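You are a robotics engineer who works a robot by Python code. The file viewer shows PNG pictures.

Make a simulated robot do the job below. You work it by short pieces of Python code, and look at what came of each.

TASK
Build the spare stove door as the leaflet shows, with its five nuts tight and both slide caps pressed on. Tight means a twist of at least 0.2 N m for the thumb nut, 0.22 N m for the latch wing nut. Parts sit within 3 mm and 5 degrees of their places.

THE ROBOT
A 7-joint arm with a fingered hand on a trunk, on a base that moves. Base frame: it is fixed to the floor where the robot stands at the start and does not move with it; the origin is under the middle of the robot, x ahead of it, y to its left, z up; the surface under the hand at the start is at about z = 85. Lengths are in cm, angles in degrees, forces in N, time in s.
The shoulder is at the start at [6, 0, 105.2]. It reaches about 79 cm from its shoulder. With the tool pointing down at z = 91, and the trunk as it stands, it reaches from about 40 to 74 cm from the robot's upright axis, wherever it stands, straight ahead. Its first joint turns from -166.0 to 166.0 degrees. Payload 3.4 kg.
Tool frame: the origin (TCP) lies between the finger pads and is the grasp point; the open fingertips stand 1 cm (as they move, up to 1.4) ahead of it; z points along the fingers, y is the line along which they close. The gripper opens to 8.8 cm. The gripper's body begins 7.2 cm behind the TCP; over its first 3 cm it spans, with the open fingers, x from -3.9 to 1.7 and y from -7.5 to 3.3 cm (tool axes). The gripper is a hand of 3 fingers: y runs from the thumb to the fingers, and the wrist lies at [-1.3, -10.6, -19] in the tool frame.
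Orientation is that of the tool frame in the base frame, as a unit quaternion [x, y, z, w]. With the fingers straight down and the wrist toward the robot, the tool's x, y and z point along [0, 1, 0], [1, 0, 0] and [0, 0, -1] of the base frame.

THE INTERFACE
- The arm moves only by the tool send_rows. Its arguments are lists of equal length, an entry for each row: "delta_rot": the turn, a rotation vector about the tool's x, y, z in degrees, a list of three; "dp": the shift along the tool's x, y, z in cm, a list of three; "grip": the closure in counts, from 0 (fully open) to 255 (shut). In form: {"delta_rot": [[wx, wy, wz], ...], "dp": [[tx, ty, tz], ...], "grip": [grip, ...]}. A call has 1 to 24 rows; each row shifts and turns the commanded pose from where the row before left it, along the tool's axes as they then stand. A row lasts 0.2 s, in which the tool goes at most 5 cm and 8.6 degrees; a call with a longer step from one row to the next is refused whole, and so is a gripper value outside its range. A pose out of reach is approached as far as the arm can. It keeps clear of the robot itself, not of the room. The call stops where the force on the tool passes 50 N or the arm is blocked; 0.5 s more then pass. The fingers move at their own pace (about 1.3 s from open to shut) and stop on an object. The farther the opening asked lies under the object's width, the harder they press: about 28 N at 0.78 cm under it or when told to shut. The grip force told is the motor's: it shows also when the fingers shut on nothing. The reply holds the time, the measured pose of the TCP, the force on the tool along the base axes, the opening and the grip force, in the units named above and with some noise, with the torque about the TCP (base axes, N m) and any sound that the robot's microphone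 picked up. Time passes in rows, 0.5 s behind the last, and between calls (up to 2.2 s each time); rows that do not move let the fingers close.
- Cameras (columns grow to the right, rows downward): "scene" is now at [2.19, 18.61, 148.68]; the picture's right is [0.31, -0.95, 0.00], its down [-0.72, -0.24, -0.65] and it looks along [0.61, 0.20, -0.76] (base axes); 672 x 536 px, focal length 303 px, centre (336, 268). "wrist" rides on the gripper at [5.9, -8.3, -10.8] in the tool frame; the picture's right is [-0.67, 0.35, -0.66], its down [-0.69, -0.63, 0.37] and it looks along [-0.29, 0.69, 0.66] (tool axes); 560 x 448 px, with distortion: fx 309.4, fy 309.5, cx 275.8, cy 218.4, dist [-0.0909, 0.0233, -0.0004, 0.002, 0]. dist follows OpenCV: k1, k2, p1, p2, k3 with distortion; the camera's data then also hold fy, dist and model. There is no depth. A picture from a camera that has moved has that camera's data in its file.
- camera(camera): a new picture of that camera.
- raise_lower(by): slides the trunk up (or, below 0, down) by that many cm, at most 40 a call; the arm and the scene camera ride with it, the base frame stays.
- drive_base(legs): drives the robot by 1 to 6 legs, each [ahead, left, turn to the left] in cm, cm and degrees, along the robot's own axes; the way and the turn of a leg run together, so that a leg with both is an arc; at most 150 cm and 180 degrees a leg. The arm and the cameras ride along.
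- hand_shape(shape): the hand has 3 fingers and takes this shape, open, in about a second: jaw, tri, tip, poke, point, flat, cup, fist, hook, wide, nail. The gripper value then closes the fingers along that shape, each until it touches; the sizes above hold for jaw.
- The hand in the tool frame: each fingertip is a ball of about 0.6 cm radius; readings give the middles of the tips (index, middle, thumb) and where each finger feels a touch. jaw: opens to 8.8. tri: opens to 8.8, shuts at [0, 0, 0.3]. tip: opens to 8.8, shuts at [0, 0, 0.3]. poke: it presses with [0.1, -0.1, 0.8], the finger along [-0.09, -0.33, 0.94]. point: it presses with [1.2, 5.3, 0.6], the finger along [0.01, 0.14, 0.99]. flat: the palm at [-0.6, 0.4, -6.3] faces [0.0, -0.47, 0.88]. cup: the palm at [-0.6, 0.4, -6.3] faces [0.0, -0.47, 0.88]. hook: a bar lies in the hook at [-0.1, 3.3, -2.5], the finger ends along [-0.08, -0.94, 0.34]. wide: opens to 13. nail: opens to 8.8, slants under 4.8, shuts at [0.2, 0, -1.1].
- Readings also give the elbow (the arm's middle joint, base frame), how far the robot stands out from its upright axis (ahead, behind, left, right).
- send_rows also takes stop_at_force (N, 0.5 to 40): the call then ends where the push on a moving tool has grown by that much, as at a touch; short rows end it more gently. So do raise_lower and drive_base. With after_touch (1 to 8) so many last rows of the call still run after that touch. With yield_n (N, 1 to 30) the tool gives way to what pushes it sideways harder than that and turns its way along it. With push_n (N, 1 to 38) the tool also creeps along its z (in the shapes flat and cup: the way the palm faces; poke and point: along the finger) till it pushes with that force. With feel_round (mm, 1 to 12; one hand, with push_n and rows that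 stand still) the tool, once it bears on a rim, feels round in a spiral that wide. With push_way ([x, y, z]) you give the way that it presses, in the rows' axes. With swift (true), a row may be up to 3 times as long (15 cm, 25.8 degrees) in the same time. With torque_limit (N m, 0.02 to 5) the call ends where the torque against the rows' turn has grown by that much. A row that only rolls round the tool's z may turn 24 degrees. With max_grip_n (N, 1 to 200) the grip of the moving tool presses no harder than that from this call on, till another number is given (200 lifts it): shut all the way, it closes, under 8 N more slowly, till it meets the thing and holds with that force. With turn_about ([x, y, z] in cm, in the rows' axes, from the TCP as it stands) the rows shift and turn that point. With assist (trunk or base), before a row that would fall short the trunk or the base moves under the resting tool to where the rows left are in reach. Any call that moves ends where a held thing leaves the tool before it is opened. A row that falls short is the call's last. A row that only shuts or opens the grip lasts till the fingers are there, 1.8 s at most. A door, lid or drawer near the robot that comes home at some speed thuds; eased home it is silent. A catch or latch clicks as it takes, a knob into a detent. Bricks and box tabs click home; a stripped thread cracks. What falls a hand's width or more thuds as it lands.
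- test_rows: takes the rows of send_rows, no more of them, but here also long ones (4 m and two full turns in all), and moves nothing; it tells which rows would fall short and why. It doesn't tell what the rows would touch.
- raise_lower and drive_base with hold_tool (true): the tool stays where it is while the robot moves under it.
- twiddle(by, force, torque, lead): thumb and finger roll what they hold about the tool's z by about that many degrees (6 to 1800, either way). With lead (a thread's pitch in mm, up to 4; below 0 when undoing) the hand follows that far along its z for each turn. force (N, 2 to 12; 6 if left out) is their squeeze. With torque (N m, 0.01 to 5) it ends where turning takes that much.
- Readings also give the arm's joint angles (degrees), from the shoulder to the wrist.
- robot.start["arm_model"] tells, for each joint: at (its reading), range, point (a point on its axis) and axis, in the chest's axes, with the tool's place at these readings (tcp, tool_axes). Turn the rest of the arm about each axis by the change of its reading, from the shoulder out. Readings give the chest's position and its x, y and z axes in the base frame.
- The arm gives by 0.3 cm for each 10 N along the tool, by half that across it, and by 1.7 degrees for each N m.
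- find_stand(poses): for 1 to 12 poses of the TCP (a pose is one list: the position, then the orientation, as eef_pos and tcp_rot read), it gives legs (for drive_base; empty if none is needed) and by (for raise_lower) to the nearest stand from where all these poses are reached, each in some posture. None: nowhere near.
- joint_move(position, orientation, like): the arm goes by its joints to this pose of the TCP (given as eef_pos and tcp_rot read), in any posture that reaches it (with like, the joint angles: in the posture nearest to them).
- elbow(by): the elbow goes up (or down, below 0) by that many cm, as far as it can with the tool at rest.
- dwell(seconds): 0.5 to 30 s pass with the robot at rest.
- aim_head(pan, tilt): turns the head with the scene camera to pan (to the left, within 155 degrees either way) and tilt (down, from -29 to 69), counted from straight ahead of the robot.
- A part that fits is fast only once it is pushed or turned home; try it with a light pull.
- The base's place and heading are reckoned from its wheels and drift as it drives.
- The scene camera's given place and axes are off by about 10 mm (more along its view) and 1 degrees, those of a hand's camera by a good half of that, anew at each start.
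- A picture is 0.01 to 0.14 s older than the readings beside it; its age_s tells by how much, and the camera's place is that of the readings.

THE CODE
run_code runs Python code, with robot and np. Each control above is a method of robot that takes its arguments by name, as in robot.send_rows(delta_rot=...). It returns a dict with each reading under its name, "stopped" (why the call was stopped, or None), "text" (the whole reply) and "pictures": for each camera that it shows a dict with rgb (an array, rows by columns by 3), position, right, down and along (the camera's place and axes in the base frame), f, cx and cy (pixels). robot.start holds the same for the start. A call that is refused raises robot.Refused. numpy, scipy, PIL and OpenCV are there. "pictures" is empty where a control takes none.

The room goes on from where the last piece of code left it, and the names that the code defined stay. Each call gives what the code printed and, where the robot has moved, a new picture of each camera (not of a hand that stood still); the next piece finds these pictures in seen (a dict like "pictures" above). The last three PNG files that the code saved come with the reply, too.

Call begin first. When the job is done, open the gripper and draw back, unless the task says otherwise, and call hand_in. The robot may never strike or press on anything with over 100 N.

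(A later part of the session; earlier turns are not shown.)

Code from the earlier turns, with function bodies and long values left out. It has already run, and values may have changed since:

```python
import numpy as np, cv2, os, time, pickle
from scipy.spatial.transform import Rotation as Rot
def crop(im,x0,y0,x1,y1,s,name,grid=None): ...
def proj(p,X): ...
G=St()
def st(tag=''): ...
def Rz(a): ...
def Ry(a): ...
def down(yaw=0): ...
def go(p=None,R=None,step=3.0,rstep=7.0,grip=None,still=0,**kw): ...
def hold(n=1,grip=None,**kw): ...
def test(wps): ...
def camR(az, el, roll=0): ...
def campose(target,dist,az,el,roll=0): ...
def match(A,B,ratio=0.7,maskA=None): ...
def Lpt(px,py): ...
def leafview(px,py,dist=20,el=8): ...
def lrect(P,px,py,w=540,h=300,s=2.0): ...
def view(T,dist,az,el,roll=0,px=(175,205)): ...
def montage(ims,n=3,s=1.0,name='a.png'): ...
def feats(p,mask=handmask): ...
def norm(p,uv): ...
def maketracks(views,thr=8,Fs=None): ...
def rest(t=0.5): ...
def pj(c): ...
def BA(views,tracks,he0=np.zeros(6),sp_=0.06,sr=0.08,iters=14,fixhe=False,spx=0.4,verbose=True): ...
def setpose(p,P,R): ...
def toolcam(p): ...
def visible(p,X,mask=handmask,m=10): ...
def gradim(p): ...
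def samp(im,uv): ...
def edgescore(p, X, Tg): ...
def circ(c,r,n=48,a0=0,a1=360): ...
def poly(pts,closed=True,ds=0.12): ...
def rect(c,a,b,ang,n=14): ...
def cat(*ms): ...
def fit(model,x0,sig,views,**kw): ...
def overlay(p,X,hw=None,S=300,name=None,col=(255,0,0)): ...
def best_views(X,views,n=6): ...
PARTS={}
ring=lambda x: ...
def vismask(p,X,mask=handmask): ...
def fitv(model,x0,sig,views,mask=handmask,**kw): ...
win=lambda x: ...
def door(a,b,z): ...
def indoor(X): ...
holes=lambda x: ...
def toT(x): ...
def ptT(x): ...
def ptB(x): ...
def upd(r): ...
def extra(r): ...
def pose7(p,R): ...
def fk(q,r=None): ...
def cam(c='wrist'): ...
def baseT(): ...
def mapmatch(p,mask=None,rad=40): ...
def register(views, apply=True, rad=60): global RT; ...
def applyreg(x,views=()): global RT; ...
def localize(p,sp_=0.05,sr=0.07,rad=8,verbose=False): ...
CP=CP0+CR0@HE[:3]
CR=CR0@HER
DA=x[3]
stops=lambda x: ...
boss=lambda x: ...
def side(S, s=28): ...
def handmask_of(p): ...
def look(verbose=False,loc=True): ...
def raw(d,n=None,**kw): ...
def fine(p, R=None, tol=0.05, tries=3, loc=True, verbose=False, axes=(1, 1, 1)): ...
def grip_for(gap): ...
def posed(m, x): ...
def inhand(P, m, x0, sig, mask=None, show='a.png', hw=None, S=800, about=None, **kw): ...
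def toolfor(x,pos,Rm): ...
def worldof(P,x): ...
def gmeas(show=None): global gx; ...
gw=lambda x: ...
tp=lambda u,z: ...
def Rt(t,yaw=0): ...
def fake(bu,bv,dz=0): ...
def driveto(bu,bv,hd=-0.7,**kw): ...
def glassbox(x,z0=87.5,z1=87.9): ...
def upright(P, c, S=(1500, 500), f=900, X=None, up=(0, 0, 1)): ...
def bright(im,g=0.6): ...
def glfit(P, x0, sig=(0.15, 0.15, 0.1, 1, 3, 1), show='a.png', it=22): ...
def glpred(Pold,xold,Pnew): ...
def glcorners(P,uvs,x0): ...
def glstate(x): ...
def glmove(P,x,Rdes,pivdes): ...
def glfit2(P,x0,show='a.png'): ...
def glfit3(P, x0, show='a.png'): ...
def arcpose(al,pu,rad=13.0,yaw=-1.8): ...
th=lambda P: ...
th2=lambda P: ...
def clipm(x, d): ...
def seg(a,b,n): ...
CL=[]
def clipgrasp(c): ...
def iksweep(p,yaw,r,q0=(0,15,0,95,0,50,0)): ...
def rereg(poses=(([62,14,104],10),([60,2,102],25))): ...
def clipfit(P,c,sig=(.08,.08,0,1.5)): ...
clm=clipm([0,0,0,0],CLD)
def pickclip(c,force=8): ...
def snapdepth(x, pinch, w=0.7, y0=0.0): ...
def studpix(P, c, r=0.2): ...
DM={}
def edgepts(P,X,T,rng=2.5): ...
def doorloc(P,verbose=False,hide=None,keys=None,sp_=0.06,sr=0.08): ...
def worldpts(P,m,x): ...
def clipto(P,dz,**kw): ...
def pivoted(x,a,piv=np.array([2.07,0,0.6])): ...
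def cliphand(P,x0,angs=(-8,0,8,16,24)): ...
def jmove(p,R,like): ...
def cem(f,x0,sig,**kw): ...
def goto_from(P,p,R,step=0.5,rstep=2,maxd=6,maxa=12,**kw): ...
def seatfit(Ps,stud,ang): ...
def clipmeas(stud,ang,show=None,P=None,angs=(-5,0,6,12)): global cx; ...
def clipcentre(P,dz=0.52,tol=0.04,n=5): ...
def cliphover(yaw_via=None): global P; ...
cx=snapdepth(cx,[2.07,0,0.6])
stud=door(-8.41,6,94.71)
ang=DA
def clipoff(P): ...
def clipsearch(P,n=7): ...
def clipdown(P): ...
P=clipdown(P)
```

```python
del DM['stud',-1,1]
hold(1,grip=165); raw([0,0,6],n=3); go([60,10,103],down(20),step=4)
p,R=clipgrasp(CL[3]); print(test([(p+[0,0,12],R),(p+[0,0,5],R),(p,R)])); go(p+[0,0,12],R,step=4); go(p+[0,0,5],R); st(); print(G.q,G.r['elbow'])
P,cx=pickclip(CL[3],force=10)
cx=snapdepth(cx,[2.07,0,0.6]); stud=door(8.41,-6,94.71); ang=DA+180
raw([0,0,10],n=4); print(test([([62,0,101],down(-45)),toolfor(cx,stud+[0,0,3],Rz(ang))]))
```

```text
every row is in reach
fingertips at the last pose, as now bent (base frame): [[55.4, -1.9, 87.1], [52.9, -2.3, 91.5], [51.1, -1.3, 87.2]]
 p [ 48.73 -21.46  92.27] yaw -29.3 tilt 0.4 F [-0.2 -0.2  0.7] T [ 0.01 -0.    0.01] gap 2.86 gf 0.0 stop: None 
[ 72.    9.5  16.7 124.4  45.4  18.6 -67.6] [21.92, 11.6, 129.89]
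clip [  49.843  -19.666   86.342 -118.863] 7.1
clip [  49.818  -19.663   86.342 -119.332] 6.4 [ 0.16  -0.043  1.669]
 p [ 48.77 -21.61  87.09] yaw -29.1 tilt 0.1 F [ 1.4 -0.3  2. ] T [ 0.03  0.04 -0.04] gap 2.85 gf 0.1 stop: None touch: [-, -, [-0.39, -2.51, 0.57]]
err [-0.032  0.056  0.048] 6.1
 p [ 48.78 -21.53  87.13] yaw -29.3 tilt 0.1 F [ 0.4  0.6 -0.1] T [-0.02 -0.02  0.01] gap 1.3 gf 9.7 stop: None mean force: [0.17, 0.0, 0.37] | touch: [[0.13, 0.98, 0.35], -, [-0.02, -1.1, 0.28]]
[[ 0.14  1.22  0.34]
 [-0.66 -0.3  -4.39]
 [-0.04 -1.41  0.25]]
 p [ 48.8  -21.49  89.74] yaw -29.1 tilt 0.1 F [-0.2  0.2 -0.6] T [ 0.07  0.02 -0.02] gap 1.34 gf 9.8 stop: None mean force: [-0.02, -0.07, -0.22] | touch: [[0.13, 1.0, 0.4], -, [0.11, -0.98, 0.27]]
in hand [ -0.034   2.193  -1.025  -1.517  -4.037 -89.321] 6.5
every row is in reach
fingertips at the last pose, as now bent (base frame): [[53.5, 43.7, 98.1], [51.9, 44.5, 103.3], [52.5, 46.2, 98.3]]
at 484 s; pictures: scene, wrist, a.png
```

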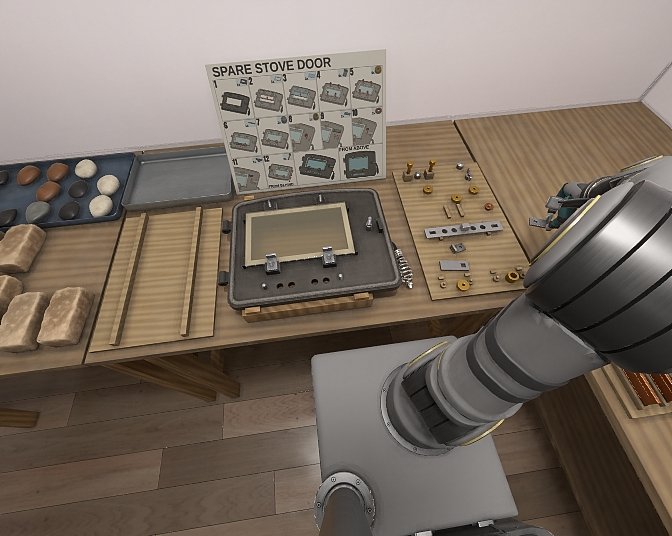

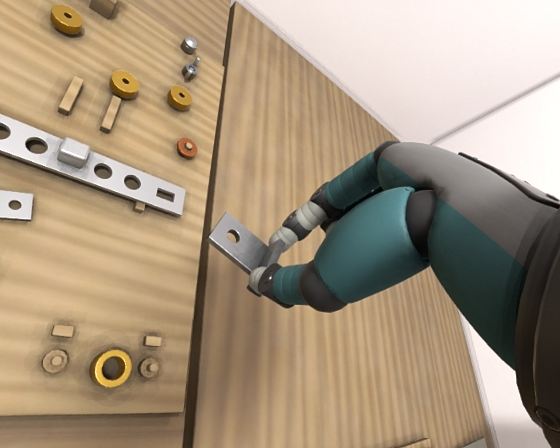

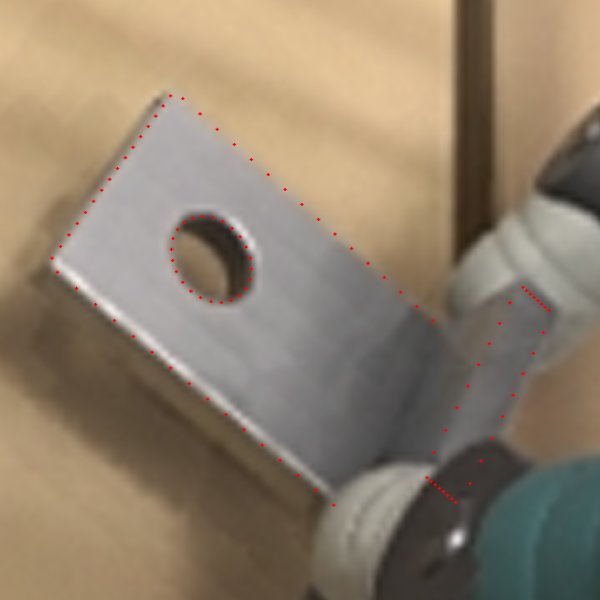

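```python
go([62,0,101],down(-45),step=2.5); P=cliphover()
raw([0,0,-0.38],n=3,stop_at_force=3); P=clipmeas(stud,ang)
P,ok=clipsearch(P,5); P=clipmeas(stud,ang,'a.png',P)
```

```text
p [65.81 22.09 98.62] yaw -91.1 tilt 3.6 F [-0.   1.  -0.1] T [ 0.01 -0.01 -0.02] gap 1.09 gf 9.9 stop: None touch: [[-0.03, 0.96, 0.4], -, [0.12, -0.97, 0.26]]
[  4.9  44.7  53.5  75.7 -60.6 101.8 140.1]
hand [ -0.01   2.04  -1.23  -8.85  -8.7  -90.67] 7.1 | hole-stud [0.   0.13 2.76] stud in clip [-0.39  0.22 -2.73] rot [ 1.9  7.9 -1.1] F [-0.2  0.4 -0.1] loc [ 0.1  -0.06 -0.06]
hand [ -0.03   2.02  -1.24  -9.4   -9.45 -90.47] 8.2 | hole-stud [ 0.07 -0.07  1.13] stud in clip [ 0.06 -0.07 -1.13] rot [ 0.1  0.7 -0. ] F [-0.1  0.1 -0.1] loc [ 0.15  0.01 -0.  ]
hand [ -0.02   2.02  -1.25  -9.21  -9.5  -90.52] 8.6 | hole-stud [-0.04  0.    0.57] stud in clip [-0.04 -0.   -0.57] rot [-0.2  0.1 -0.1] F [ 0.2 -0.1 -0.4] loc [0.04 0.01 0.02]
hand [ -0.02   2.02  -1.25  -8.52  -9.4  -90.27] 8.5 | hole-stud [-0.09 -0.05  0.28] stud in clip [-0.09 -0.06 -0.28] rot [-0.6 -0.4  0.2] F [-0.   0.2  0.1] loc [0.15 0.07 0.04]
  shift [0.09 0.02] -0.1
hand [  0.     2.04  -1.21  -9.55  -8.85 -91.53] 8.3 | hole-stud [0.07 0.01 0.14] stud in clip [ 0.07  0.01 -0.14] rot [ 0.5 -0.1 -1. ] F [-0.2 -0.3 -0.2] loc [ 0.1  -0.05 -0.02]
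engaged
hand [ -0.01   2.05  -1.2   -9.07  -8.52 -91.02] 8.3 | hole-stud [0.07 0.02 0.15] stud in clip [ 0.07  0.02 -0.15] rot [ 0.4 -0.6 -0.5] F [-0.2 -0.3 -0.2] loc [-0.   -0.01 -0.01]
at 496 s; pictures: scene, wrist, a.png
```

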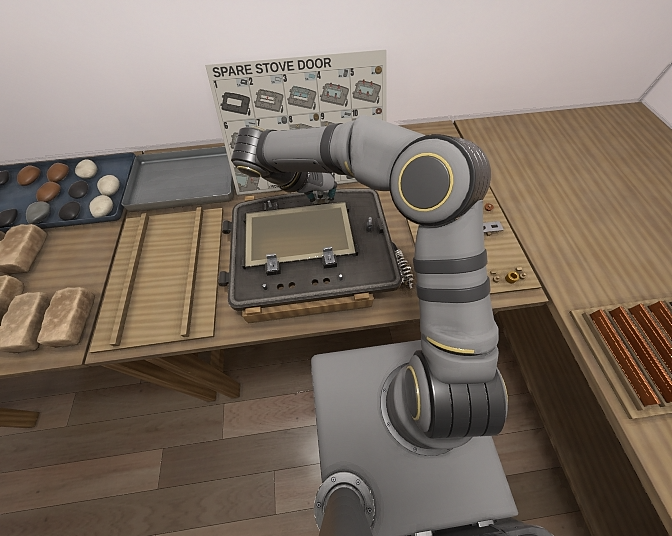

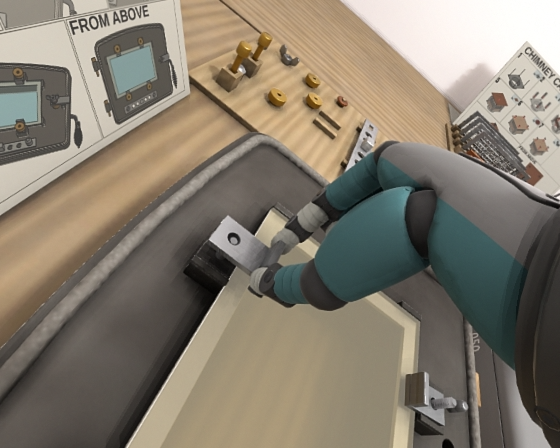

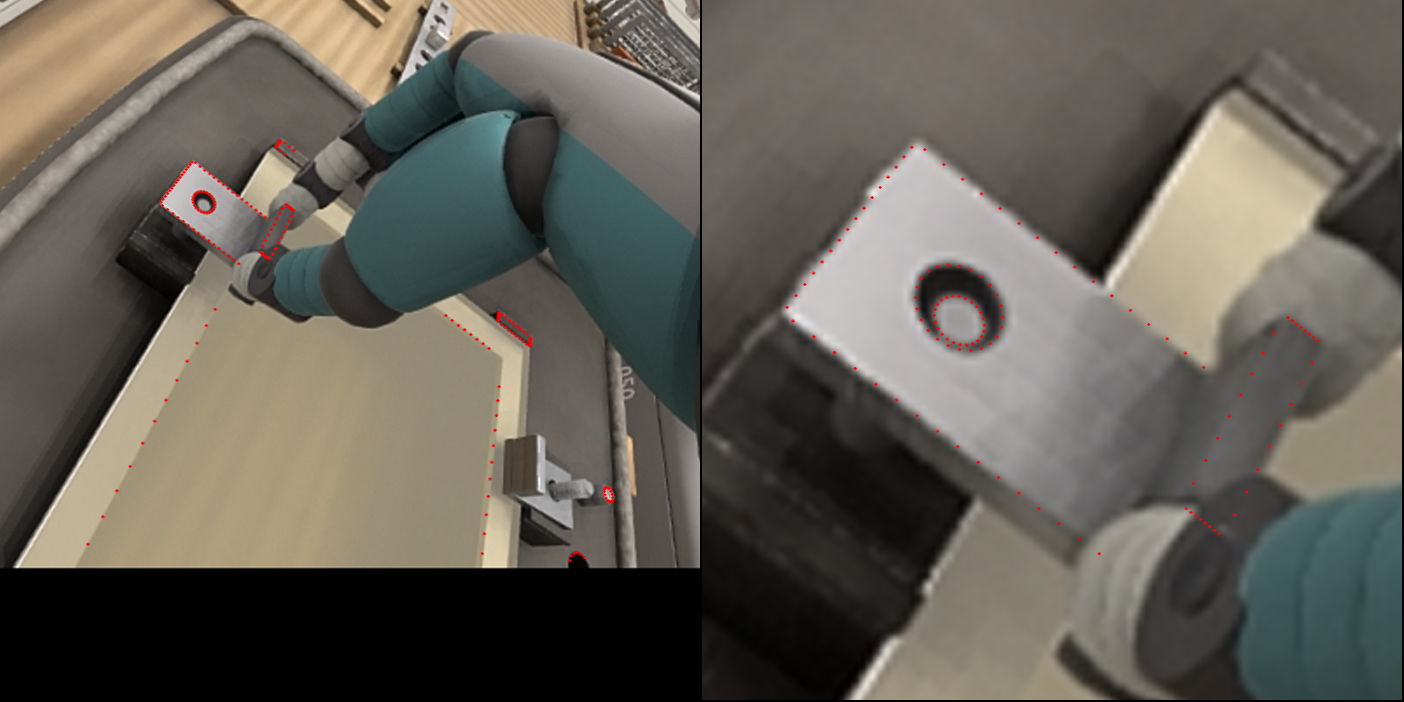

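```python
P=clipdown(P)
del DM['stud',1,-1]
hold(1,grip=165); raw([0,0,6],n=3)
p,R=clipgrasp(CL[1]); print(p)
print(test([([60,5,101],down(-90)),(p+[0,0,10],down(-130)),(p+[0,0,5],R),(p,R)]))
```

```text
hand [  0.02   2.07  -1.2   -8.74  -8.52 -91.3 ] 7.8 | hole-stud [ 0.06  0.04 -0.24] stud in clip [0.06 0.04 0.24] rot [ 0.2 -0.8 -0.8] F [ 0.3  0.2 -0.3] loc [ 0.13  0.03 -0.  ]
hand [ -0.02   2.07  -1.12  -6.57  -6.95 -89.96] 7.1 | hole-stud [-0.21  0.04 -0.48] stud in clip [-0.23  0.04  0.47] rot [-0.3 -3.2  0.7] F [ 0.2  0.2 -0.3] loc [0.02 0.11 0.05]
hand [ -0.06   2.07  -1.1   -5.3   -5.89 -88.96] 6.9 | hole-stud [ 0.01 -0.08 -1.01] stud in clip [-0.07 -0.07  1.01] rot [-0.6 -4.6  1.7] F [-0.1 -0.2  0. ] loc [0.15 0.05 0.01]
hand [ -0.06   2.06  -1.13  -7.8   -7.07 -89.08] 7.7 | hole-stud [-0.12  0.17 -1.15] stud in clip [-0.17  0.17  1.15] rot [ 0.3 -2.4  1.6] F [ 0.  -0.2 -0.1] loc [0.09 0.13 0.13]
hand [  0.03   1.97  -1.26  -9.38 -11.46 -90.39] 7.5 | hole-stud [ 0.09 -0.07 -1.52] stud in clip [ 0.13 -0.04  1.52] rot [-1.3  1.4 -0.1] F [-1.6  1.   2.7] loc [ 0.16 -0.03  0.04]
seat: hole-stud [-0.09 -0.04] top z 93.24 yaw pitch roll [2.9 2.2 2.9] score 7.1
 p [65.73 21.95 94.01] yaw -90.0 tilt 11.8 F [-0.1 -0.8  2.5] T [ 0.03  0.03 -0.01] gap 2.35 gf 0.1 stop: None mean force: [-0.44, -0.14, 1.36] | touch: [-, -, [-0.5, -2.0, 0.95]]
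[53.44  -7.793 87.25 ]
every row is in reach
fingertips at the last pose, as now bent (base frame): [[50.9, 11.4, 86.9], [52.5, 13.4, 91.2], [54.5, 13.9, 87.0]]
at 508 s; pictures: scene, wrist, a.png
```

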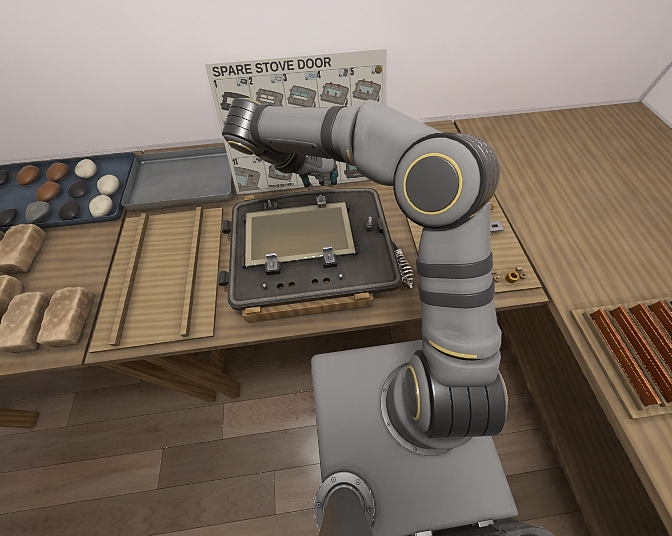

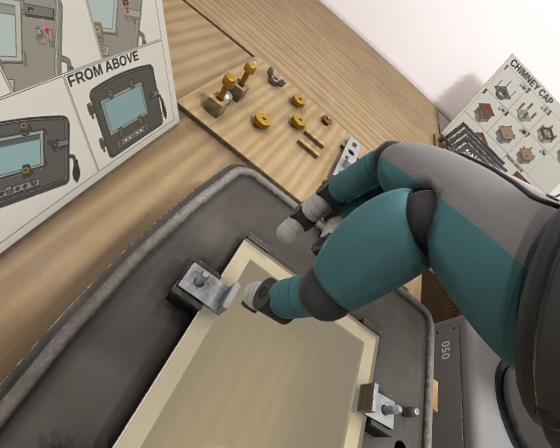

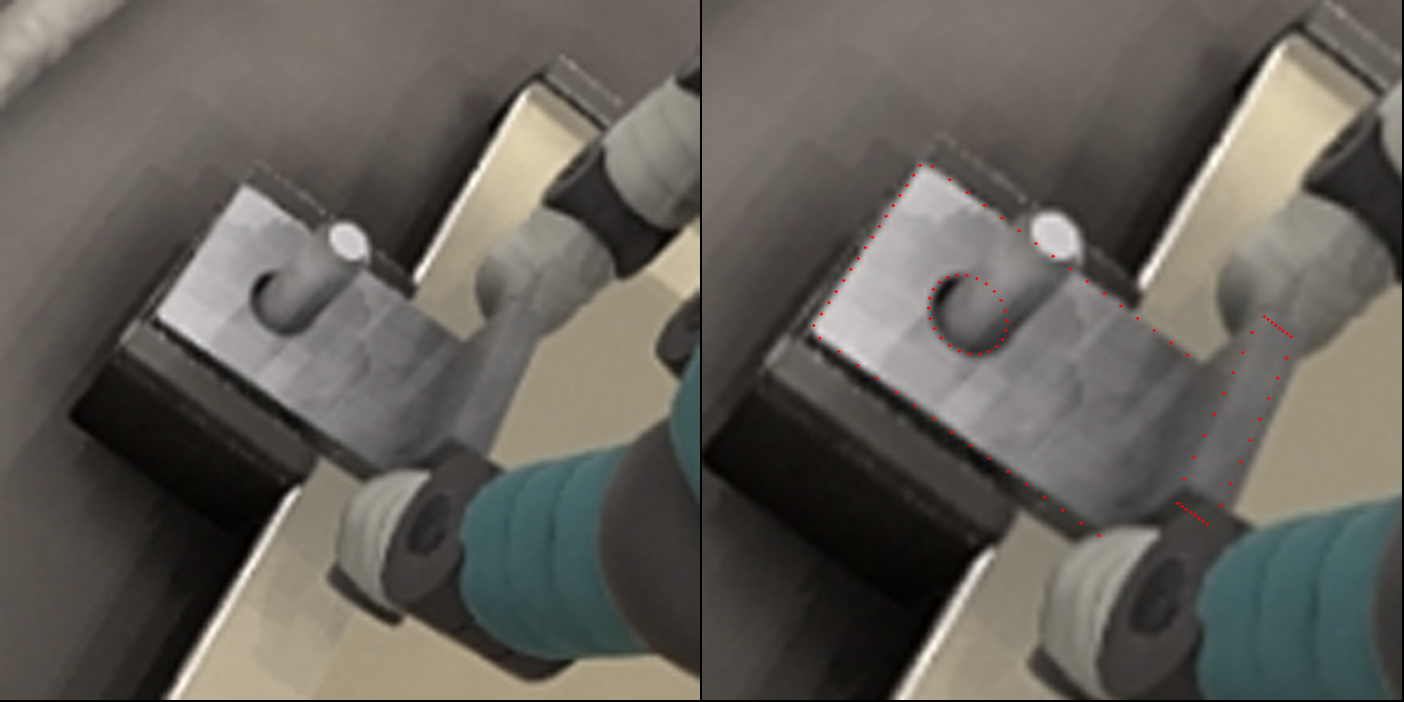

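```python
go([60,5,101],down(-90),step=3); go(p+[0,0,10],down(-130)); st(); print(G.q); go(p+[0,0,5],R); st(); print(G.q,G.r['elbow'])
assert not G.r['stopped']
P,cx=pickclip(CL[1],force=10)
cx=snapdepth(cx,[2.07,0,0.6]); stud=door(8.41,6,94.71); ang=DA+180
raw([0,0,11],n=4); go([58,0,101],down(-100),step=2.5); st(); print(G.q)
```

```text
p [53.67 -7.51 97.18] yaw -130.2 tilt 0.1 F [0.5 0.1 0.7] T [ 0.01 -0.02  0.02] gap 2.95 gf 0.0 stop: None 
[ 51.8  22.2  47.  104.4 -45.3  88.3 139. ]
 p [53.3  -7.81 92.42] yaw -167.3 tilt 0.3 F [-0.2  0.3  0.3] T [ 0.02  0.   -0.02] gap 2.95 gf 0.1 stop: None 
[ 45.1  36.3  35.7  91.9 -33.   95.4 166.3] [32.99, 11.32, 124.55]
clip [ 53.861  -9.738  86.323 102.933] 7.8
clip [ 53.802  -9.791  86.323 103.101] 6.0 [-0.055 -0.029  1.642]
 p [53.4  -7.57 87.13] yaw -166.7 tilt 0.7 F [ 0.3  0.1 -0.9] T [ 0.02 -0.03  0.  ] gap 2.95 gf 0.0 stop: None 
err [-0.008 -0.064  0.044] 6.2
 p [53.4  -7.57 87.14] yaw -166.7 tilt 0.7 F [0.8 0.6 0.2] T [-0.01 -0.01 -0.02] gap 1.74 gf 10.1 stop: None mean force: [-0.1, 0.01, -0.03] | touch: [[-0.03, 0.84, 0.32], -, [-0.01, -1.14, 0.15]]
[[ 0.    1.19  0.33]
 [-0.7  -0.31 -4.43]
 [ 0.03 -1.6   0.23]]
 p [53.42 -7.64 89.8 ] yaw -166.7 tilt 0.7 F [-0.3 -0.5 -0.8] T [ 0.02  0.   -0.02] gap 1.74 gf 10.2 stop: None mean force: [0.03, -0.41, -0.05] | touch: [[-0.06, 0.87, 0.24], -, [0.02, -1.2, 0.14]]
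in hand [ -0.29    2.113  -0.894  -5.303  -6.054 -90.808] 6.4
 p [ 57.78   0.25 100.83] yaw -100.0 tilt 0.2 F [-0.2  0.1  0.3] T [-0.02 -0.02  0.02] gap 1.72 gf 9.6 stop: None touch: [[-0.03, 0.87, 0.26], -, [0.2, -1.08, 0.21]]
[ 40.2  13.2  47.1 106.1 -45.5  81.7 120.4]
at 527 s; pictures: scene, wrist, a.png
```

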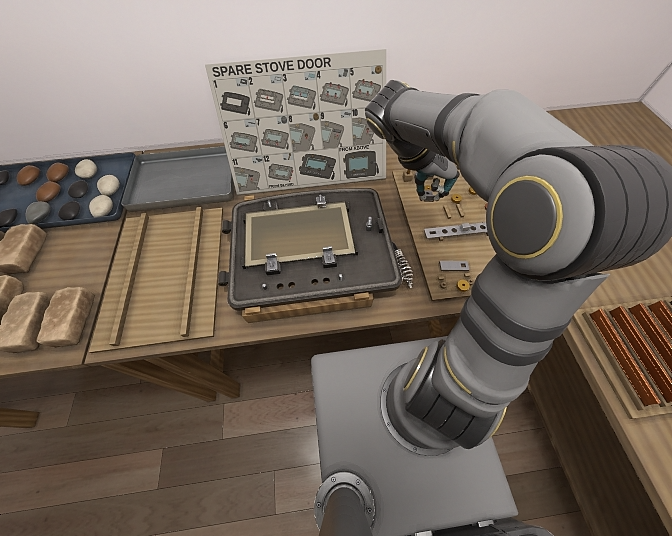

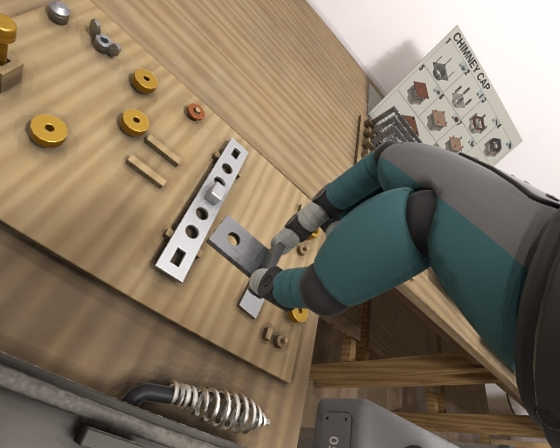

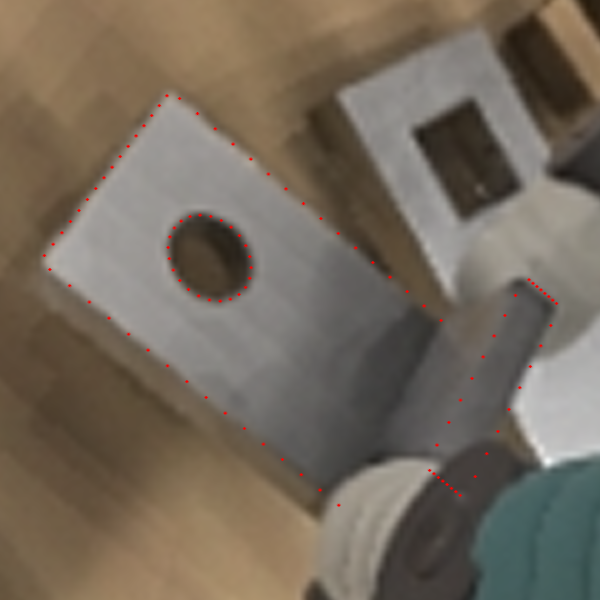

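```python
print(repr(G.r['touch']))
import re
def touches(r=None):
    r=r or G.r
    for l in r['text'].split('\n'):
        if l.startswith('touch:'): return [None if t is None else np.array(t) for t in eval(re.sub(r'(?<=[\[ ])-(?=[,\]])','None',l[6:].strip()))]
    return [None]*3
def pinchy():
    t=touches()
    if t[0] is None or t[2] is None: return 0.
    return 0.5*(t[0][1]+t[2][1])*0.6+0.4*0.5*(G.tips[0][1]+G.tips[2][1])
def cliphand(P,x0,angs=(-8,0,8,16,24)):
    res=[inhand(P,clm,pivoted(x0,a),[.04,.04,.05,2,2,1.5],show=None,it=9,n=40) for a in angs]
    x,s=max(res,key=lambda r:r[1]); x,s=inhand(P,clm,x,[.02,.02,.02,1,1,1],show=None,it=8,n=40)
    return snapdepth(x,[2.07,0,0.6],y0=pinchy()),s
driveto(15.5,24,stop_at_force=15)
go([64,26,102],down(-60),step=2); rest(); v1=look(loc=False); register([v1]); print(pinchy())
cx,s=cliphand(v1,cx,(-6,0,6)); print(cx,s)
P=cliphover()
raw([0,0,-0.38],n=3,stop_at_force=3); P=clipmeas(stud,ang)
P,ok=clipsearch(P,5); P=clipmeas(stud,ang,'a.png',P)
```

```text
[[-0.03, 0.87, 0.26], None, [0.2, -1.08, 0.21]]
base [15.568 24.214 -0.546] None touch: [[-0.04, 0.94, 0.32], -, [-0.03, -1.12, 0.16]]
register [ 0.097  0.24  -0.123  0.001] n [163] median px 0.26
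-0.101
[ -0.106   2.077  -1.107  -5.829  -4.806 -90.055] 6.250736166443262
 p [65.83 33.94 98.41] yaw -90.5 tilt 6.7 F [ 0.4 -0.4 -0.5] T [-0.02 -0.03 -0.01] gap 1.71 gf 10.1 stop: None touch: [[-0.1, 0.92, 0.27], -, [0.06, -1.13, 0.15]]
[  5.4  37.5  46.2  83.2 -58.2  94.7 139.8]
hand [ -0.14   2.07  -1.14  -9.04  -6.53 -90.94] 6.9 | hole-stud [-0.01 -0.05  2.9 ] stud in clip [-0.17 -0.01 -2.89] rot [ 0.9  3.2 -0.8] F [ 0.1  0.4 -0.5] loc [ 0.05 -0.14  0.  ]
hand [ -0.16   2.06  -1.13  -9.51  -6.55 -90.23] 7.8 | hole-stud [-0.09  0.03  1.14] stud in clip [-0.1   0.04 -1.14] rot [0.3 0.2 0.5] F [-0.4 -0.4 -0.6] loc [ 0.05 -0.15  0.05]
hand [ -0.14   2.06  -1.16  -8.72  -6.04 -89.6 ] 8.0 | hole-stud [ 0.1  -0.15  0.65] stud in clip [ 0.11 -0.15 -0.65] rot [-0.4 -1.   0.8] F [-0.1  0.2 -0.4] loc [ 0.02 -0.11 -0.02]
hand [ -0.16   2.06  -1.13  -9.02  -6.44 -90.09] 8.5 | hole-stud [-0.02  0.09  0.55] stud in clip [-0.02  0.09 -0.55] rot [-0.5 -0.6  0.3] F [-0.3 -0.  -0. ] loc [ 0.09 -0.13  0.03]
hand [ -0.19   2.07  -1.1   -9.98  -6.46 -90.34] 8.4 | hole-stud [-0.03  0.12  0.58] stud in clip [-0.03  0.12 -0.58] rot [ 0.1 -0.   0. ] F [ 0.2 -0.1 -0.4] loc [ 0.09 -0.12  0.03]
hand [ -0.19   2.07  -1.1   -9.79  -6.42 -90.26] 8.3 | hole-stud [ 0.05 -0.05  0.57] stud in clip [ 0.05 -0.04 -0.57] rot [ 0.1 -0.1  0.1] F [ 0.  -0.1 -0. ] loc [ 0.02 -0.17 -0.04]
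hand [ -0.18   2.07  -1.12  -9.74  -6.15 -90.04] 8.3 | hole-stud [-0.04 -0.    0.54] stud in clip [-0.04 -0.   -0.54] rot [ 0.1 -0.3  0.3] F [-0.3 -0.1 -0.4] loc [ 0.04 -0.14  0.02]
hand [ -0.17   2.07  -1.13  -9.55  -6.24 -89.98] 8.4 | hole-stud [-0.04 -0.01  0.52] stud in clip [-0.04 -0.01 -0.52] rot [-0.  -0.3  0.3] F [-0.1  0.1 -0.1] loc [ 0.04 -0.13  0.02]
hand [ -0.1    2.16  -0.86  -2.65  -0.58 -91.65] 7.9 | hole-stud [ 0.03 -0.07  0.44] stud in clip [ 0.1  -0.07 -0.43] rot [-0.8 -8.4 -1. ] F [-0.2 -0.7  0.4] loc [ 0.05 -0.13  0.03]
  shift [-0.06  0.13] 0.0
hand [ -0.16   2.07  -1.15  -9.46  -7.8  -90.59] 8.2 | hole-stud [-0.04  0.05  0.16] stud in clip [-0.05  0.05 -0.17] rot [-1.   0.5 -0.4] F [-0.2 -0.4  0. ] loc [ 0.03 -0.15 -0.02]
engaged
hand [ -0.18   2.07  -1.13  -9.86  -7.78 -90.59] 8.2 | hole-stud [-0.02  0.04  0.17] stud in clip [-0.02  0.04 -0.17] rot [-0.7  0.8 -0.4] F [-0.2 -0.4  0. ] loc [ 0.03 -0.03 -0.01]
at 546 s; pictures: scene, wrist, a.png
```

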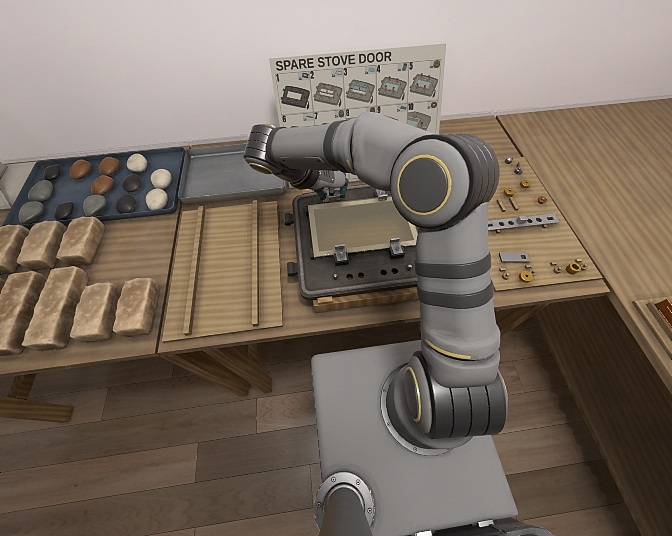

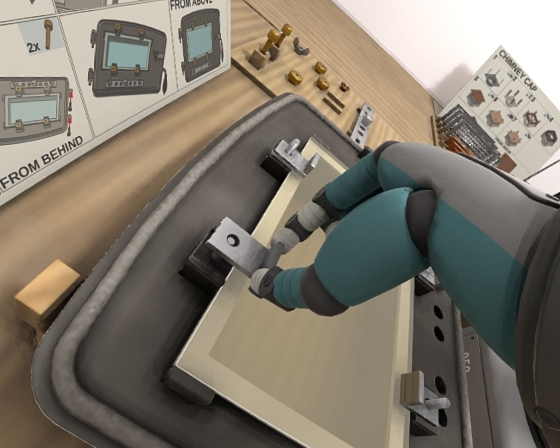

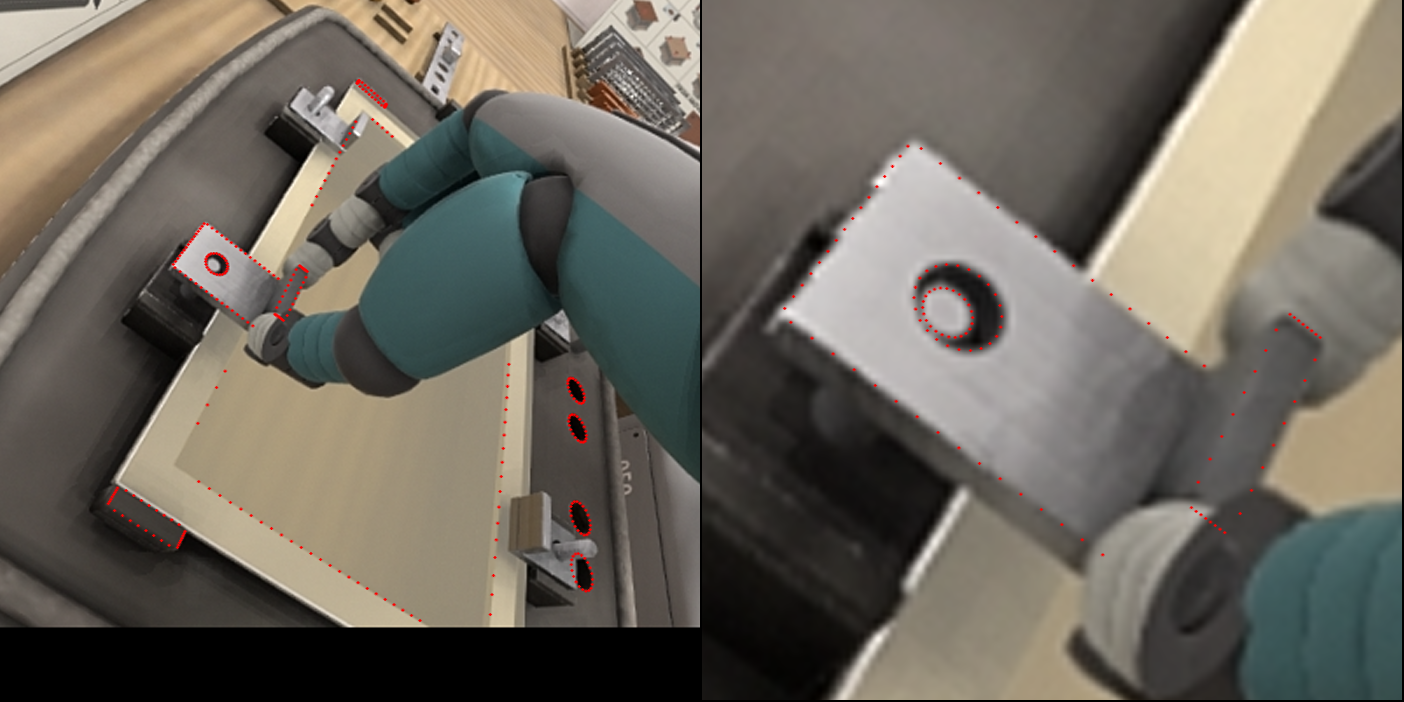

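```python
applyreg([0.05,-0.16,0])
P=clipdown(P)
del DM['stud',1,1]
hold(1,grip=165); raw([0,0,6],n=3)
def survey(poses):
    vs=[]
    for p,y in poses: go(p,down(y),step=4); rest(); P=look(loc=False); doorloc(P); vs.append(P)
    return vs
vs=survey([([66,28,101],-20),([66,20,100],25),([56,28,100],20),([55,18,100],20)])
def checkclips(vs):
    ims=[]
    for a in(1,-1):
        for b in(1,-1):
            s_=door(a*8.41,b*6,93.3); v=[p for p in vs if vismask(p,circ(s_,2.0)[0],p['mask']).mean()>0.9]
            v=sorted(v,key=lambda p:np.linalg.norm(p['position']-s_))[:3]
            x=seatfit(v,s_,DA+(180 if a>0 else 0)); ims.append(overlay(v[0],posed(clm,x)[0],S=450))
    montage(ims,4,1,'b.png')
checkclips(vs)
```

```text
hand [ -0.16   2.1   -1.08  -8.69  -5.04 -90.48] 7.5 | hole-stud [-0.07 -0.01 -0.19] stud in clip [-0.08 -0.02  0.19] rot [ 0.2 -1.7 -0. ] F [ 0.2  0.3 -0.3] loc [ 0.06 -0.01  0.02]
hand [ -0.18   2.05  -1.17  -7.8   -5.8  -88.78] 6.7 | hole-stud [ 0.11  0.04 -0.74] stud in clip [0.09 0.05 0.74] rot [-1.  -1.6  1.5] F [-0.2  0.2 -0.1] loc [ 0.06 -0.02  0.02]
hand [ -0.13   2.12  -1.    -5.17  -3.81 -90.76] 6.9 | hole-stud [ 0.03 -0.04 -0.96] stud in clip [-0.05 -0.02  0.96] rot [-1.2 -4.6 -0.4] F [0.1 0.4 0.1] loc [ 0.03 -0.02  0.02]
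hand [ -0.16   2.11  -1.08  -8.76  -6.59 -89.94] 7.3 | hole-stud [-0.02  0.05 -1.31] stud in clip [-0.03  0.06  1.3 ] rot [-0.7 -0.6  0.3] F [0.8 0.6 3.1] loc [ 0.03 -0.06  0.02]
seat: hole-stud [-0.01  0.  ] top z 93.34 yaw pitch roll [1.4 1.1 1.7] score 6.8
 p [65.8  33.86 94.04] yaw -90.5 tilt 10.7 F [-0.4 -0.2  0.5] T [ 0.01 -0.    0.02] gap 2.26 gf 0.1 stop: None mean force: [0.08, -0.13, 1.52] | touch: [-, -, [-0.51, -1.84, 0.99]]
seat: hole-stud [-0.07 -0.04] top z 93.30 yaw pitch roll [0.8 0.2 0.4] score 6.2
seat: hole-stud [-0.06 -0.03] top z 93.33 yaw pitch roll [-0.1 -0.1 -0.8] score 6.3
seat: hole-stud [ 0.02 -0.07] top z 93.38 yaw pitch roll [ 0.8  0.  -1.3] score 7.6
seat: hole-stud [ 0.04 -0.  ] top z 93.40 yaw pitch roll [ 3.9 -0.3  1.5] score 7.4
at 566 s; pictures: scene, wrist, a.png, b.png
```

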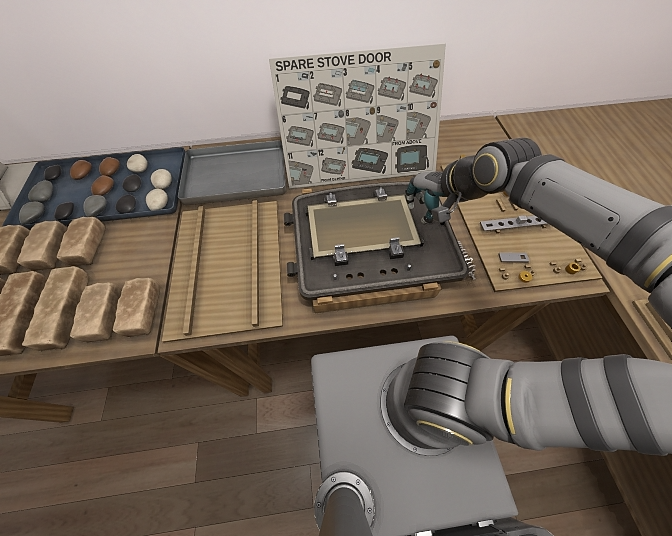

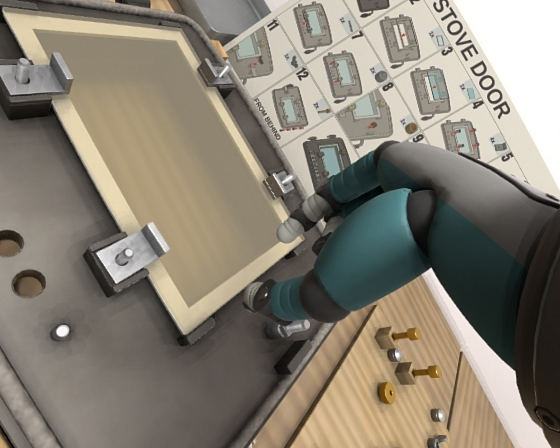

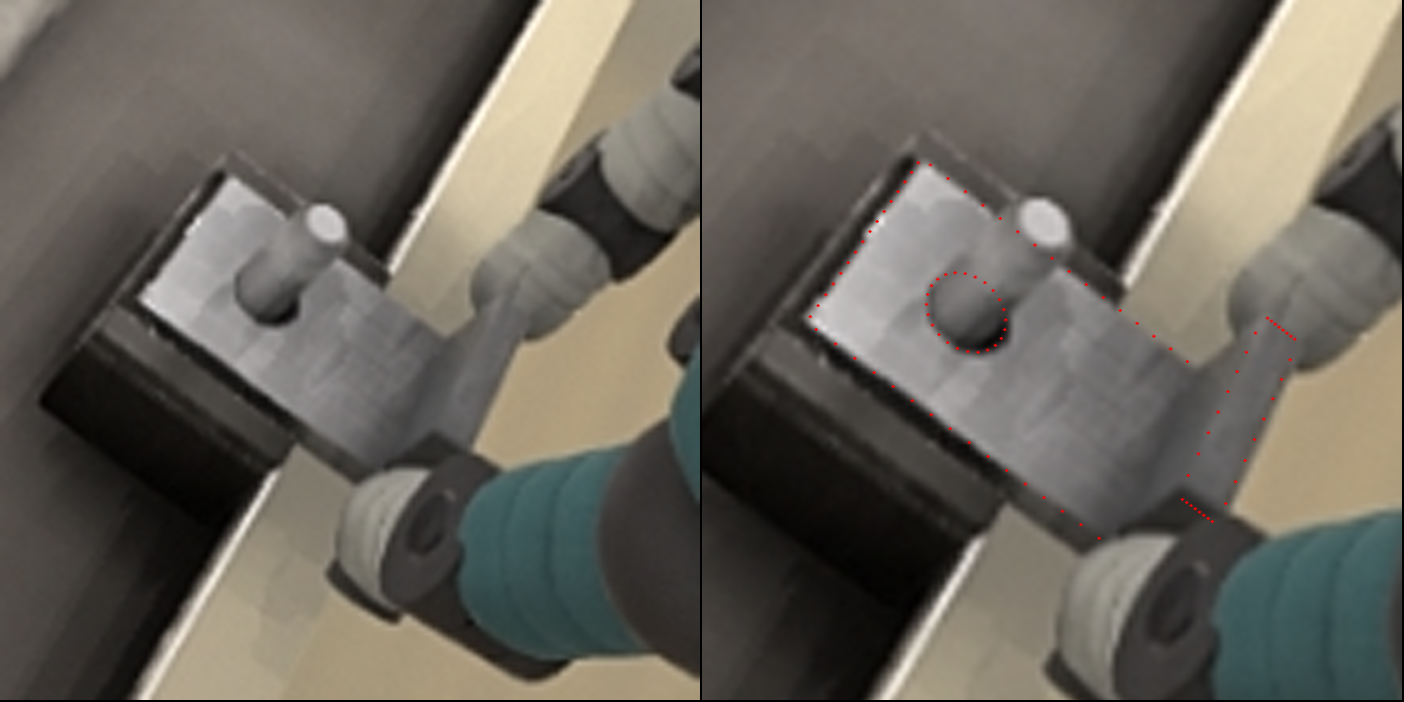

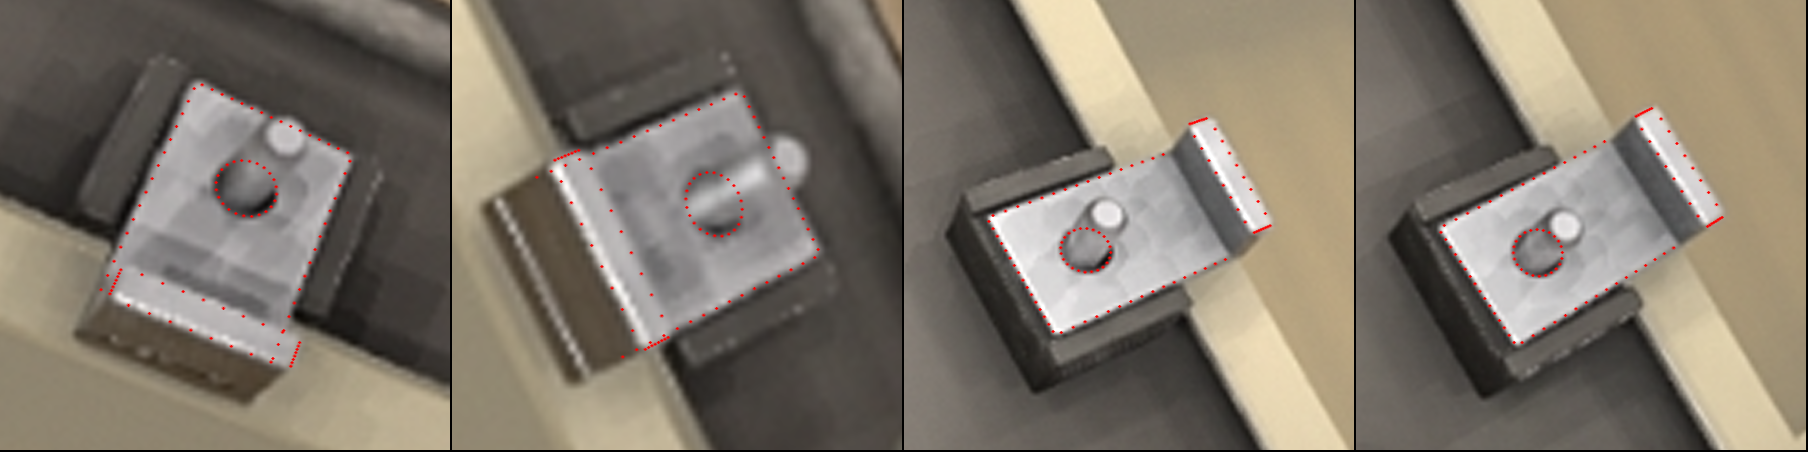

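```python
go([60,24,106],down(20)); driveto(15.5,10)
jmove([60,14,110],down(10),[0,5,0,100,0,50,0])
vs=rereg((([62,14,104],10),([60,22,102],-15)))
stud=door(-8.41,-6,94.71); ang=DA
pf=door(-8.41+2.1,-6.0,94.45); R=down(89.2)
go(pf+[0,0,5],R); rest(); P=look(loc=False); doorloc(P); goto_from(P,pf+[0,0,1.6],R,step=1); rest(); P=look(loc=False); doorloc(P)
goto_from(P,pf,R,stop_at_force=3); hold(1,grip=188); rest(); P=look(loc=False); doorloc(P); print(P['tp']-pf); seatfit([P],stud,ang)
raw([0,pf[1]-P['tp'][1]-0.03,0],n=1)
hold(1,grip=255,max_grip_n=4); st(); hold(1,grip=180); rest(); P=look(loc=False); doorloc(P); x=seatfit([P],stud,ang)
overlay(P,posed(clm,x)[0],S=600,hw=55,name='a.png');
```

```text
base [15.187  9.582 -1.069] None 
 p [ 59.95  14.04 109.88] yaw 10.0 tilt 0.0 F [-0.3 -0.2  0.1] T [0.   0.   0.03] gap 3.17 gf 0.2 stop: None 
[ -0.6 -13.3   2.1 113.7   7.6  43.3 -11.8]
register [-0.181 -0.021 -0.002 -0.061] n [300, 279] median px 0.34
[-0.003 -0.079 -0.092]
seat: hole-stud [ 0.07 -0.08] top z 93.35 yaw pitch roll [-1.3 -0.7 -0.1] score 6.5
 p [53.41 21.99 94.4 ] yaw 89.5 tilt 0.3 F [ 0.1 -0.2  0.4] T [ 0.03  0.02 -0.02] gap 1.33 gf 4.1 stop: None mean force: [0.07, -0.03, 0.28] | touch: [[-0.05, 1.0, 0.32], -, [-0.01, -1.0, 0.28]]
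seat: hole-stud [ 0.08 -0.05] top z 93.35 yaw pitch roll [-0.8 -1.2  1.2] score 6.3
at 589 s; pictures: scene, wrist, a.png
```

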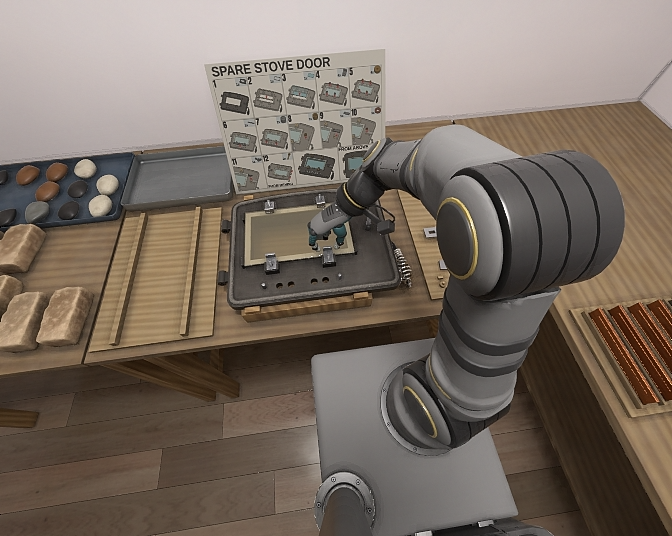

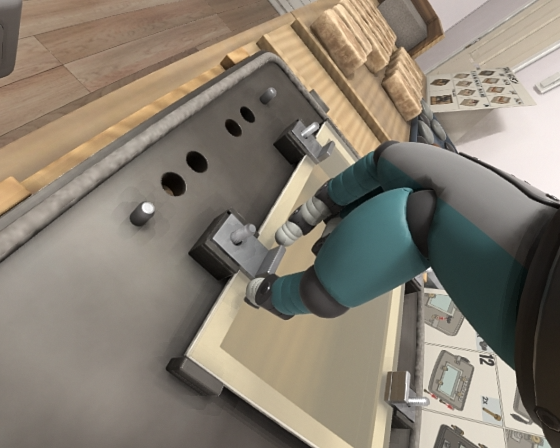

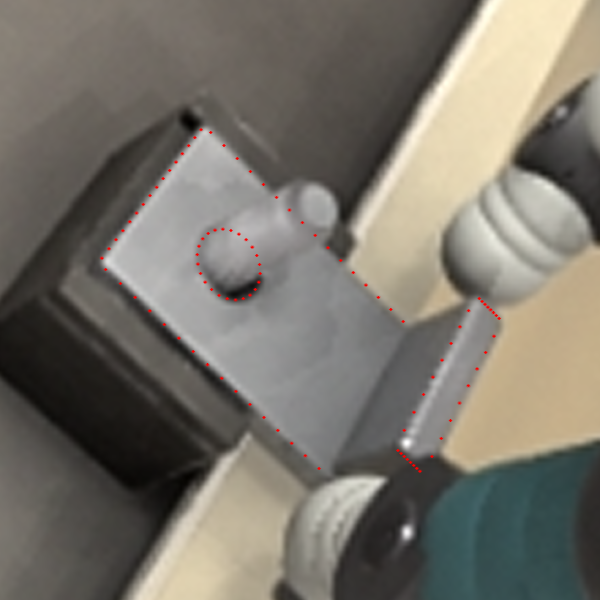

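```python
def roundm(r1,r2): return cat(circ([0,0,0],r1,48),circ([0,0,0],r2,24))
def roundfit(P,c,m,sig=.08):
    x,s=fitv(lambda x:(m[0]+[x[0],x[1],c[2]],m[1]),c[:2],[sig,sig],[P],it=8,n=40); return np.r_[x,c[2]],s
def pickround(c,m,yaw,ztcp,dia,force=8,via=101,margin=1.1,lift=2.5,show='a.png'):
    c=np.array(c[:3],float); R=down(yaw); hold(1,grip=grip_for(dia+margin))
    if G.p[2]<via-0.5: raw([0,0,via-G.p[2]],n=4)
    go([c[0],c[1],via],R,step=4); go([c[0],c[1],ztcp+5],R,stop_at_force=8); assert not G.r['stopped'],G.r['stopped']
    rest(); P=look(); c,s=roundfit(P,c,m); print('part',c,round(s,1),G.q); assert s>3.5
    goto_from(P,np.r_[c[:2],ztcp+1.7],R,step=1,stop_at_force=4); assert not G.r['stopped'],G.r['stopped']
    rest(); P=look(); c2,s=roundfit(P,c,m,.05); print('part',c2,round(s,1))
    if s>4: c=c2
    goto_from(P,np.r_[c[:2],ztcp],R,step=0.5,stop_at_force=3); st()
    rest(); P=look(); c2,s=roundfit(P,c,m,.04); e=np.r_[c2[:2] if s>4 else c[:2],ztcp]-P['tp']; print('err',e,round(s,1))
    assert np.abs(e).max()<0.5
    if np.abs(e).max()>0.08: raw(e,n=1)
    hold(1,grip=grip_for(dia+0.35),max_grip_n=force); hold(2,grip=255,max_grip_n=force); st()
    raw([0,0,lift],n=5); rest(); st(); P=look()
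    x,s=roundhand(P,m,[0,0,c[2]-ztcp,0,0,0],show=show); print('in hand',x,round(s,1))
    return P,x
def roundhand(P,m,x0,show=None,depth=0.55):
    Q=dict(P); Q['mask']=thumbmask(P)
    x,s=inhand(Q,m,x0,[.06,.06,.06,2,2,0],hw=40,S=600,it=12,show=show)
    return snapdepth(x,[0,0,-depth],y0=pinchy()),s
def thumbmask(P):
    # only the thumb hides things in the pinch
    m=np.full((448,560),255,np.uint8); tc=toolcam(P); t=np.array(P['tips'][2])
    def cap(a,b,r):
        for s in np.linspace(0,1,10):
            X=np.array(a)*(1-s)+np.array(b)*s; uv=proj(tc,X); d=((X-CP)@CR[:,2]); cv2.circle(m,(int(uv[0]),int(uv[1])),int(r/d*309+1),0,-1)
    ip=np.array([0.0,t[1]-0.75,-1.25]); cap(t,ip,0.74); cap(ip,[0.1,(t[1]-2)/2-1.3,-4.2],0.8)
    cv2.fillPoly(m,[np.array([(300,255),(330,190),(430,140),(560,185),(560,448),(330,330),(300,310)])],0)
    return m
nutm=roundm(1.275,0.3)
raw([0,0,6],n=3); go([60,10,102],down(40),step=4)
P,nx=pickround(PARTS['nutA'],nutm,20,87.12,2.6,force=10)
```

```text
part [72.873 -7.486 87.297] 6.4 [  8.3  40.7 -26.5  81.5  61.4  49.5 -83.5]
part [72.863 -7.433 87.297] 5.9
 p [73.08 -7.55 87.19] yaw 19.8 tilt 0.2 F [ 1.1 -0.5  0. ] T [-0.02  0.02 -0.01] gap 3.1 gf 0.1 stop: None 
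err [-0.106 -0.015 -0.108] 6.1
 p [72.8 -7.4 87.1] yaw 19.8 tilt 0.2 F [-0.1 -0.4 -0.6] T [-0.03 -0.03  0.05] gap 2.02 gf 9.9 stop: None mean force: [0.23, -0.06, 0.11] | touch: [[0.03, 1.19, 0.27], -, [-0.1, -1.09, 0.27]]
 p [72.93 -7.6  89.7 ] yaw 19.8 tilt 0.2 F [-0.5  0.5 -0.5] T [-0.03  0.02  0.03] gap 2.04 gf 10.6 stop: None mean force: [0.19, -0.08, -0.75] | touch: [[0.14, 1.16, 0.24], -, [-0.04, -1.2, 0.22]]
in hand [ 0.019 -0.029  0.232 -2.144 -0.282  0.   ] 5.8
at 613 s; pictures: scene, wrist, a.png
```

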